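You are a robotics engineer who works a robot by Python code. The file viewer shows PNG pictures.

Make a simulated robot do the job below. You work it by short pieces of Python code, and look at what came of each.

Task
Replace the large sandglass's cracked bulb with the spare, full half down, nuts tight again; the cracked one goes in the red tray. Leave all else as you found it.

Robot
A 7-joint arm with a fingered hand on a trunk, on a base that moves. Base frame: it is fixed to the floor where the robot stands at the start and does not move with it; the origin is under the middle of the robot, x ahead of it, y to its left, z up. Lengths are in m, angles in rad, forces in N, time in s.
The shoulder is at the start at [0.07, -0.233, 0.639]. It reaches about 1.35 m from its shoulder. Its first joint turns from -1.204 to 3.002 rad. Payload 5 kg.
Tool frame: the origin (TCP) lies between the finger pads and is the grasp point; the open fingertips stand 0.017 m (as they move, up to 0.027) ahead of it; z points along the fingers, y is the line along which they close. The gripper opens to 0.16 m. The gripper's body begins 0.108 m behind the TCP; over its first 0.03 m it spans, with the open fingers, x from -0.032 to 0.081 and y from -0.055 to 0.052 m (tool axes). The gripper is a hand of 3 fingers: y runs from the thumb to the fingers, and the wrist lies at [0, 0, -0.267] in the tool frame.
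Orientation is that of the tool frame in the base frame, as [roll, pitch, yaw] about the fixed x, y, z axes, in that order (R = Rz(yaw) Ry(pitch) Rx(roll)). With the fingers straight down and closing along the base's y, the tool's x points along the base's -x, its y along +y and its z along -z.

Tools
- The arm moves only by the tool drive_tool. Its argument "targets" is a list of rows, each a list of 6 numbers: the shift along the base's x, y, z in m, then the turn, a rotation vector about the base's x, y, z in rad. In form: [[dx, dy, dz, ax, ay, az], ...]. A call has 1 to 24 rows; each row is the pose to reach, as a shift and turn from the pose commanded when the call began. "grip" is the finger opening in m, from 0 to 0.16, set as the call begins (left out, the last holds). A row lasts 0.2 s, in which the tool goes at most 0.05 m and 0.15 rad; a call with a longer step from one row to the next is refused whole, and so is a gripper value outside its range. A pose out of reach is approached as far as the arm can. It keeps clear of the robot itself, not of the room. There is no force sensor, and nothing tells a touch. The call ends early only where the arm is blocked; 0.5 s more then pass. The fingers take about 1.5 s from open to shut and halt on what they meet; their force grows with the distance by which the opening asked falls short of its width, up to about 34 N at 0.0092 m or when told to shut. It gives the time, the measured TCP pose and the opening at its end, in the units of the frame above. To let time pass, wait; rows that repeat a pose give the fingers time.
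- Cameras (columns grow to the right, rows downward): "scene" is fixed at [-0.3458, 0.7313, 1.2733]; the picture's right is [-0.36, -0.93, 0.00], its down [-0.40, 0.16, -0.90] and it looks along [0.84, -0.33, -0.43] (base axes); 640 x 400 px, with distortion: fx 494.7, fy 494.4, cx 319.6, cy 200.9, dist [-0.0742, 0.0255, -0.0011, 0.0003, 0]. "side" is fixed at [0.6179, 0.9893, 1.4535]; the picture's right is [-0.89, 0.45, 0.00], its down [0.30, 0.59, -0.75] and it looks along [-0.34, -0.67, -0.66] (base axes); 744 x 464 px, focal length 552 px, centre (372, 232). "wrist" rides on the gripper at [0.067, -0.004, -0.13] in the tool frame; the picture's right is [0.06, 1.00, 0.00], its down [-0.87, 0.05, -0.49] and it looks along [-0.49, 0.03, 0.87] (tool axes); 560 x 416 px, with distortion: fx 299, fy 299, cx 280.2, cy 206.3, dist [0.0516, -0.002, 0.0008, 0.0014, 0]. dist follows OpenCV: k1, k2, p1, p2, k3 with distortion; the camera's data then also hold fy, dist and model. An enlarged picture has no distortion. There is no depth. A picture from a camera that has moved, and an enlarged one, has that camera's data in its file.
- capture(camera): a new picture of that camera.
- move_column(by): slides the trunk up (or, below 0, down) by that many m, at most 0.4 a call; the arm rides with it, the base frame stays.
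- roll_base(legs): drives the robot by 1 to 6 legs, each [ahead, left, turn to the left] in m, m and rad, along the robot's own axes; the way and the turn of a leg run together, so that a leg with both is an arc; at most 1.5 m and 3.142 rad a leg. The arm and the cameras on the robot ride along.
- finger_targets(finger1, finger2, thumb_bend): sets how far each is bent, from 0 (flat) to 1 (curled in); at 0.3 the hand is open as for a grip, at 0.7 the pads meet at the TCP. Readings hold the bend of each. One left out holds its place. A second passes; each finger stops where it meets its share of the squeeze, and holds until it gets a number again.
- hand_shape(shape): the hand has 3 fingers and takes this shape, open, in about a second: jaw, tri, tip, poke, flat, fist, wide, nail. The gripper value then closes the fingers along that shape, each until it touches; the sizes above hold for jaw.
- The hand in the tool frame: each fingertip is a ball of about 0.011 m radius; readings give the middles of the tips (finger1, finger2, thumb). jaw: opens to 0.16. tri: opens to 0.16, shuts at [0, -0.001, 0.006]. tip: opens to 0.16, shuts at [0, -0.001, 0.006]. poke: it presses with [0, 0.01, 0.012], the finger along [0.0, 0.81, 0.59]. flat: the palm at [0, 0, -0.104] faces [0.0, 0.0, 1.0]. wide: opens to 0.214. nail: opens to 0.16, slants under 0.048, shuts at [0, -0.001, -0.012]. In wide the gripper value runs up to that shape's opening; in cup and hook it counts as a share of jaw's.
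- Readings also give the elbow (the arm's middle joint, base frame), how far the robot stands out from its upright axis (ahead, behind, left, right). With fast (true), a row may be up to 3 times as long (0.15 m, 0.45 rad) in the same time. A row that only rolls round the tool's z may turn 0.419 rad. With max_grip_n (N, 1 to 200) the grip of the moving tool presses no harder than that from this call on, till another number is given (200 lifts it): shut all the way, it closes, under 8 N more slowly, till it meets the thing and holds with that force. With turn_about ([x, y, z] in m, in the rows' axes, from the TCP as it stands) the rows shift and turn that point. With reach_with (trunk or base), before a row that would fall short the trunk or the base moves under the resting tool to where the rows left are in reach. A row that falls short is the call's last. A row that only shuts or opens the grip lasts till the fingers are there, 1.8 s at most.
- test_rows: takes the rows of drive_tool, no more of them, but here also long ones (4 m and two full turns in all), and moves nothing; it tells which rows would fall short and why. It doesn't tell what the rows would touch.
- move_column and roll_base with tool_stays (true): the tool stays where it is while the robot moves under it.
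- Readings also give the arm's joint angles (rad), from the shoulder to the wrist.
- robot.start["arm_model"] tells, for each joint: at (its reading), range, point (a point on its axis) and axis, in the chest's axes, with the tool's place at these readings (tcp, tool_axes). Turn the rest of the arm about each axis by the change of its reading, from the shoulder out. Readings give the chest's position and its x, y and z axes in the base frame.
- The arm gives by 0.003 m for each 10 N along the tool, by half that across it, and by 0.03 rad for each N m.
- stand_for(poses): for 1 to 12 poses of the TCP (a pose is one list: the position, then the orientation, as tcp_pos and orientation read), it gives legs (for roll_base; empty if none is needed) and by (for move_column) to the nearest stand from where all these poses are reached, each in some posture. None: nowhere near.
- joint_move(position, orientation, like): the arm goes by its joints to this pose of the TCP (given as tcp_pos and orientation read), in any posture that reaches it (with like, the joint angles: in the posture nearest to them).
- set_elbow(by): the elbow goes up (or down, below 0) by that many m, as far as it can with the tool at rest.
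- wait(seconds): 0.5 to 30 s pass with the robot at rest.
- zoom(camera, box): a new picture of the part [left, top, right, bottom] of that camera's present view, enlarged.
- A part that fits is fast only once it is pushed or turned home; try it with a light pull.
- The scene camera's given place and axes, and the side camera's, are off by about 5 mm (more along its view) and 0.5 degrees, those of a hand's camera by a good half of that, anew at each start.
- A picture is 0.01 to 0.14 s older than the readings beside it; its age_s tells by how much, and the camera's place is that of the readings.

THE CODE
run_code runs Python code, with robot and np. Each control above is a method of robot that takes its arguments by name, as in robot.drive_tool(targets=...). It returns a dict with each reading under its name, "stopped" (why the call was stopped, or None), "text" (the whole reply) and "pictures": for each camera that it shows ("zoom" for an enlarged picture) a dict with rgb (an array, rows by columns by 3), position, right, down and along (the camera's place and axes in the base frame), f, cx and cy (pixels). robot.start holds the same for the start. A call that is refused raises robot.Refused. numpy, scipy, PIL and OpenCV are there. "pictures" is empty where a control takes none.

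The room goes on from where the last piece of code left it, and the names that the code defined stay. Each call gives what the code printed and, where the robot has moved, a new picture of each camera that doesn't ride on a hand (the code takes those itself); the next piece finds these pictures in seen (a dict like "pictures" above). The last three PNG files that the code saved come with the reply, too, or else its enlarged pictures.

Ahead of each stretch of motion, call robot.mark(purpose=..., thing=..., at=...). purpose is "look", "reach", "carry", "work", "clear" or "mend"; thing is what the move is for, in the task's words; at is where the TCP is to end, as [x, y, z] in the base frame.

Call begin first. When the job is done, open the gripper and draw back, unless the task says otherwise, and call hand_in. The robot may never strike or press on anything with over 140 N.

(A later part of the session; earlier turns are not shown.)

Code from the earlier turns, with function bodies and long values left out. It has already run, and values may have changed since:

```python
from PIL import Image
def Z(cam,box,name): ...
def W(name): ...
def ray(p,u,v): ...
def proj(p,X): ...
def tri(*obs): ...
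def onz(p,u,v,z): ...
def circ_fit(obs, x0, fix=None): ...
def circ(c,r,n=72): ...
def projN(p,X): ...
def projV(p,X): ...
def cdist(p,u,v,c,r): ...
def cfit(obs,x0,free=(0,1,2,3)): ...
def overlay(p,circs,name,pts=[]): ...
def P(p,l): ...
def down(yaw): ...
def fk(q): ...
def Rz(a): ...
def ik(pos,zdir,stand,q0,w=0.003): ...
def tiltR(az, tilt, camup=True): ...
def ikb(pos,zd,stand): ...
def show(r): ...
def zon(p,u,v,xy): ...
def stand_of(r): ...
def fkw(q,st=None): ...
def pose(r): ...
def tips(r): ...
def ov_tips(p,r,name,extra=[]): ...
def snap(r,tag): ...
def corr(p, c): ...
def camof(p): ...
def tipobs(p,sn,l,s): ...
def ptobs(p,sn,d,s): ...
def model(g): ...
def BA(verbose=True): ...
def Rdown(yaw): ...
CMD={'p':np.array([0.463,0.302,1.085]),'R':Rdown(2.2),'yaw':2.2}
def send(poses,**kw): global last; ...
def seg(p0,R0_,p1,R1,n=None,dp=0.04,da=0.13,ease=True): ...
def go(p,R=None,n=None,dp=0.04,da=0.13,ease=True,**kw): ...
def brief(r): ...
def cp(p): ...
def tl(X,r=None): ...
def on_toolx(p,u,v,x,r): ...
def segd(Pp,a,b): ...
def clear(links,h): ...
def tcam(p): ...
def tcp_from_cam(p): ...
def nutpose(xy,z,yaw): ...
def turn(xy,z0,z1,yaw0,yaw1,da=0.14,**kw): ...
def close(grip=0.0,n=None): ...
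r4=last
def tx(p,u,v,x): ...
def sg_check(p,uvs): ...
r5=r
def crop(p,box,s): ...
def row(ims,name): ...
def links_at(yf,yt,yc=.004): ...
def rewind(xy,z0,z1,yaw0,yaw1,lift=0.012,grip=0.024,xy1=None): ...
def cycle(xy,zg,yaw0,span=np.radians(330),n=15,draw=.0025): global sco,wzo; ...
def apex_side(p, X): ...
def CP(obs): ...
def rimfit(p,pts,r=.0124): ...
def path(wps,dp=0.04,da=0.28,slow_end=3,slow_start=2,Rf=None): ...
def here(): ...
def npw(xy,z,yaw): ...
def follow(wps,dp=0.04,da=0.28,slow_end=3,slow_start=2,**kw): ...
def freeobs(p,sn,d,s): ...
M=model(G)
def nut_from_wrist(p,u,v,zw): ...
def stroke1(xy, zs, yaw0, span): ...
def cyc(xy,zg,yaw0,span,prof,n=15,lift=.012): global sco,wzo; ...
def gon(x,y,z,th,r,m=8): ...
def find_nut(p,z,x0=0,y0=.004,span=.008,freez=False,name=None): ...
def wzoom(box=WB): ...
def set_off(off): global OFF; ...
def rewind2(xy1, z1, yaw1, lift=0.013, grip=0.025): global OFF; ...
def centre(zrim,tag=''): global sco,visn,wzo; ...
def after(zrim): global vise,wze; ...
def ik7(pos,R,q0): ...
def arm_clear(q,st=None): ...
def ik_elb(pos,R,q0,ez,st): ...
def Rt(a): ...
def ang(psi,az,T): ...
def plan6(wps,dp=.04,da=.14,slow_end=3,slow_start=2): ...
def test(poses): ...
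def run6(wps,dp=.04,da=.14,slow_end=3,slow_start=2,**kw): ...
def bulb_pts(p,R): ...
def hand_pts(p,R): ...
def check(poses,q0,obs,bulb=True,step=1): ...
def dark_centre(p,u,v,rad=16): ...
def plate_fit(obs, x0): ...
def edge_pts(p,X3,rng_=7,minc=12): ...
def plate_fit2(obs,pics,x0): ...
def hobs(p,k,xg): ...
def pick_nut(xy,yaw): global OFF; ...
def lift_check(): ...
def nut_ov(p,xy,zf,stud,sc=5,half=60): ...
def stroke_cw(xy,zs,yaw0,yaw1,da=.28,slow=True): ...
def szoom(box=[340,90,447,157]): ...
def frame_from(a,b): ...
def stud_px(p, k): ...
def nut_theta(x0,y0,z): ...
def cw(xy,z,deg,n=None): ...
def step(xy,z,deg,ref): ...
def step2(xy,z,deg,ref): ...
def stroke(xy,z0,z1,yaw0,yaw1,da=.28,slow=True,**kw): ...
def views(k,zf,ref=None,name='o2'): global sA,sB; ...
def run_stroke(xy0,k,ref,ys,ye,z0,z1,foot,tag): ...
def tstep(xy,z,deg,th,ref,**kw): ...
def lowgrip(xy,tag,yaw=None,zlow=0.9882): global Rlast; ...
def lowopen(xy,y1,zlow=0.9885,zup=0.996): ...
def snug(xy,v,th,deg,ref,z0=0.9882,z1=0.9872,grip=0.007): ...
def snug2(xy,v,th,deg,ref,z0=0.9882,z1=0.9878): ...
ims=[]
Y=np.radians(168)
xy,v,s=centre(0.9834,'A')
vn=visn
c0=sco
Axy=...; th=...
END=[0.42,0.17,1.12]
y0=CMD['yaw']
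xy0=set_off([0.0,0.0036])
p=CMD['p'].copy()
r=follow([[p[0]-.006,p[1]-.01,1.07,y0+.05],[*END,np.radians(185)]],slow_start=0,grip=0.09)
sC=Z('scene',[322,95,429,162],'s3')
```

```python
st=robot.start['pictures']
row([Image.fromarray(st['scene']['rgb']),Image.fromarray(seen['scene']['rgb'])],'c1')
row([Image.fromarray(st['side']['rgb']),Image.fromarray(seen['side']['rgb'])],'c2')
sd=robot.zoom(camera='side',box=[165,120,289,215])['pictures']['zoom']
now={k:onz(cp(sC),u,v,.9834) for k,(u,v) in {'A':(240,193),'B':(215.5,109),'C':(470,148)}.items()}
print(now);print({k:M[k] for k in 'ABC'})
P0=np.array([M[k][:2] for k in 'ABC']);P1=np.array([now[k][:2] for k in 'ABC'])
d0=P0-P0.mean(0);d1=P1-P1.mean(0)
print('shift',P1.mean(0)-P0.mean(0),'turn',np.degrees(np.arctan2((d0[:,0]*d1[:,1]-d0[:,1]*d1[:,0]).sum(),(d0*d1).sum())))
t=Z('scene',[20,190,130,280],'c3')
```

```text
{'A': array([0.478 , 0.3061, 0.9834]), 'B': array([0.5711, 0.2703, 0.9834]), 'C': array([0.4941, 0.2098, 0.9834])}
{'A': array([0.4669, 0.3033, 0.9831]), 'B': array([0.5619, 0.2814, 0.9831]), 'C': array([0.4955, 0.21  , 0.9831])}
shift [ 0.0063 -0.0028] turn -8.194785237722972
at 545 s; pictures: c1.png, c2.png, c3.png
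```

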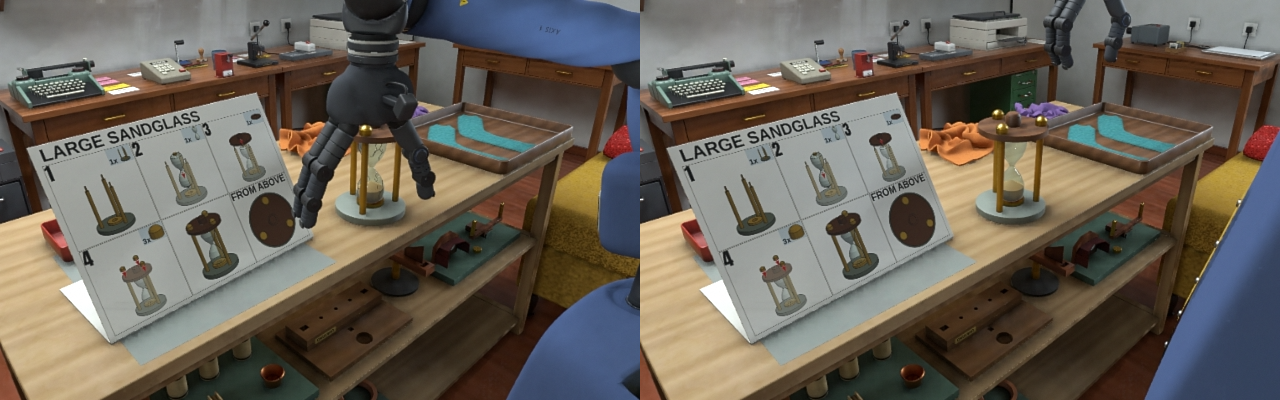

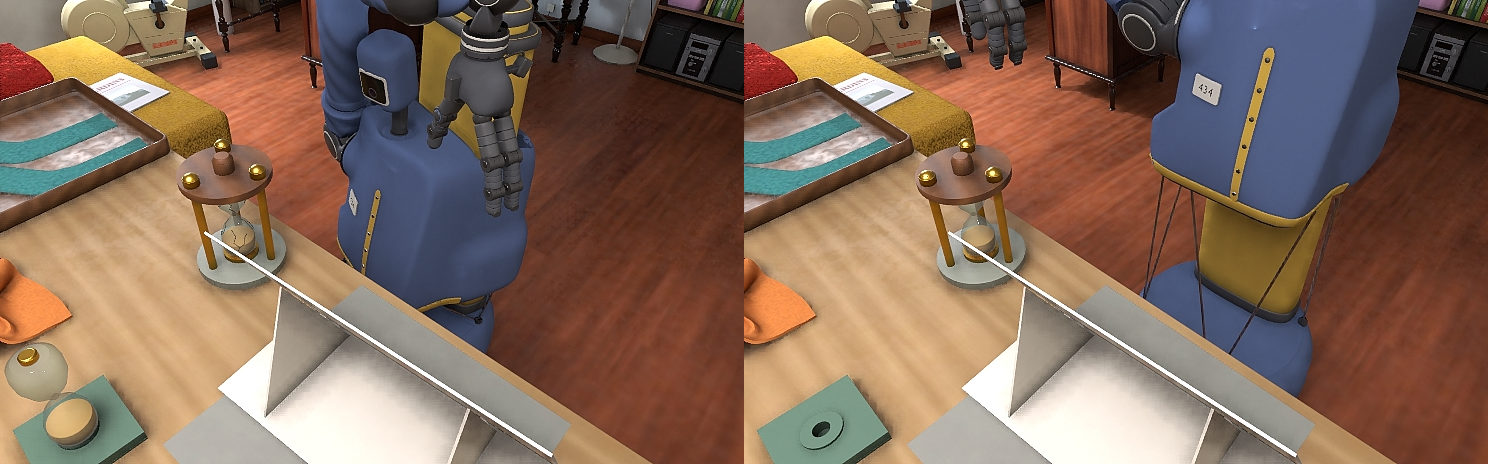

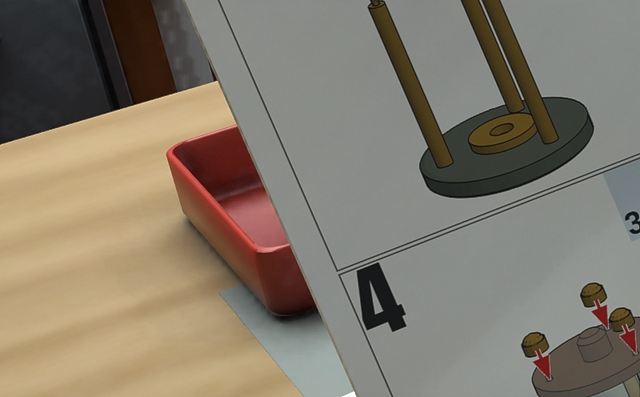

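Request:
hand_in()

```text
Handed in.
```

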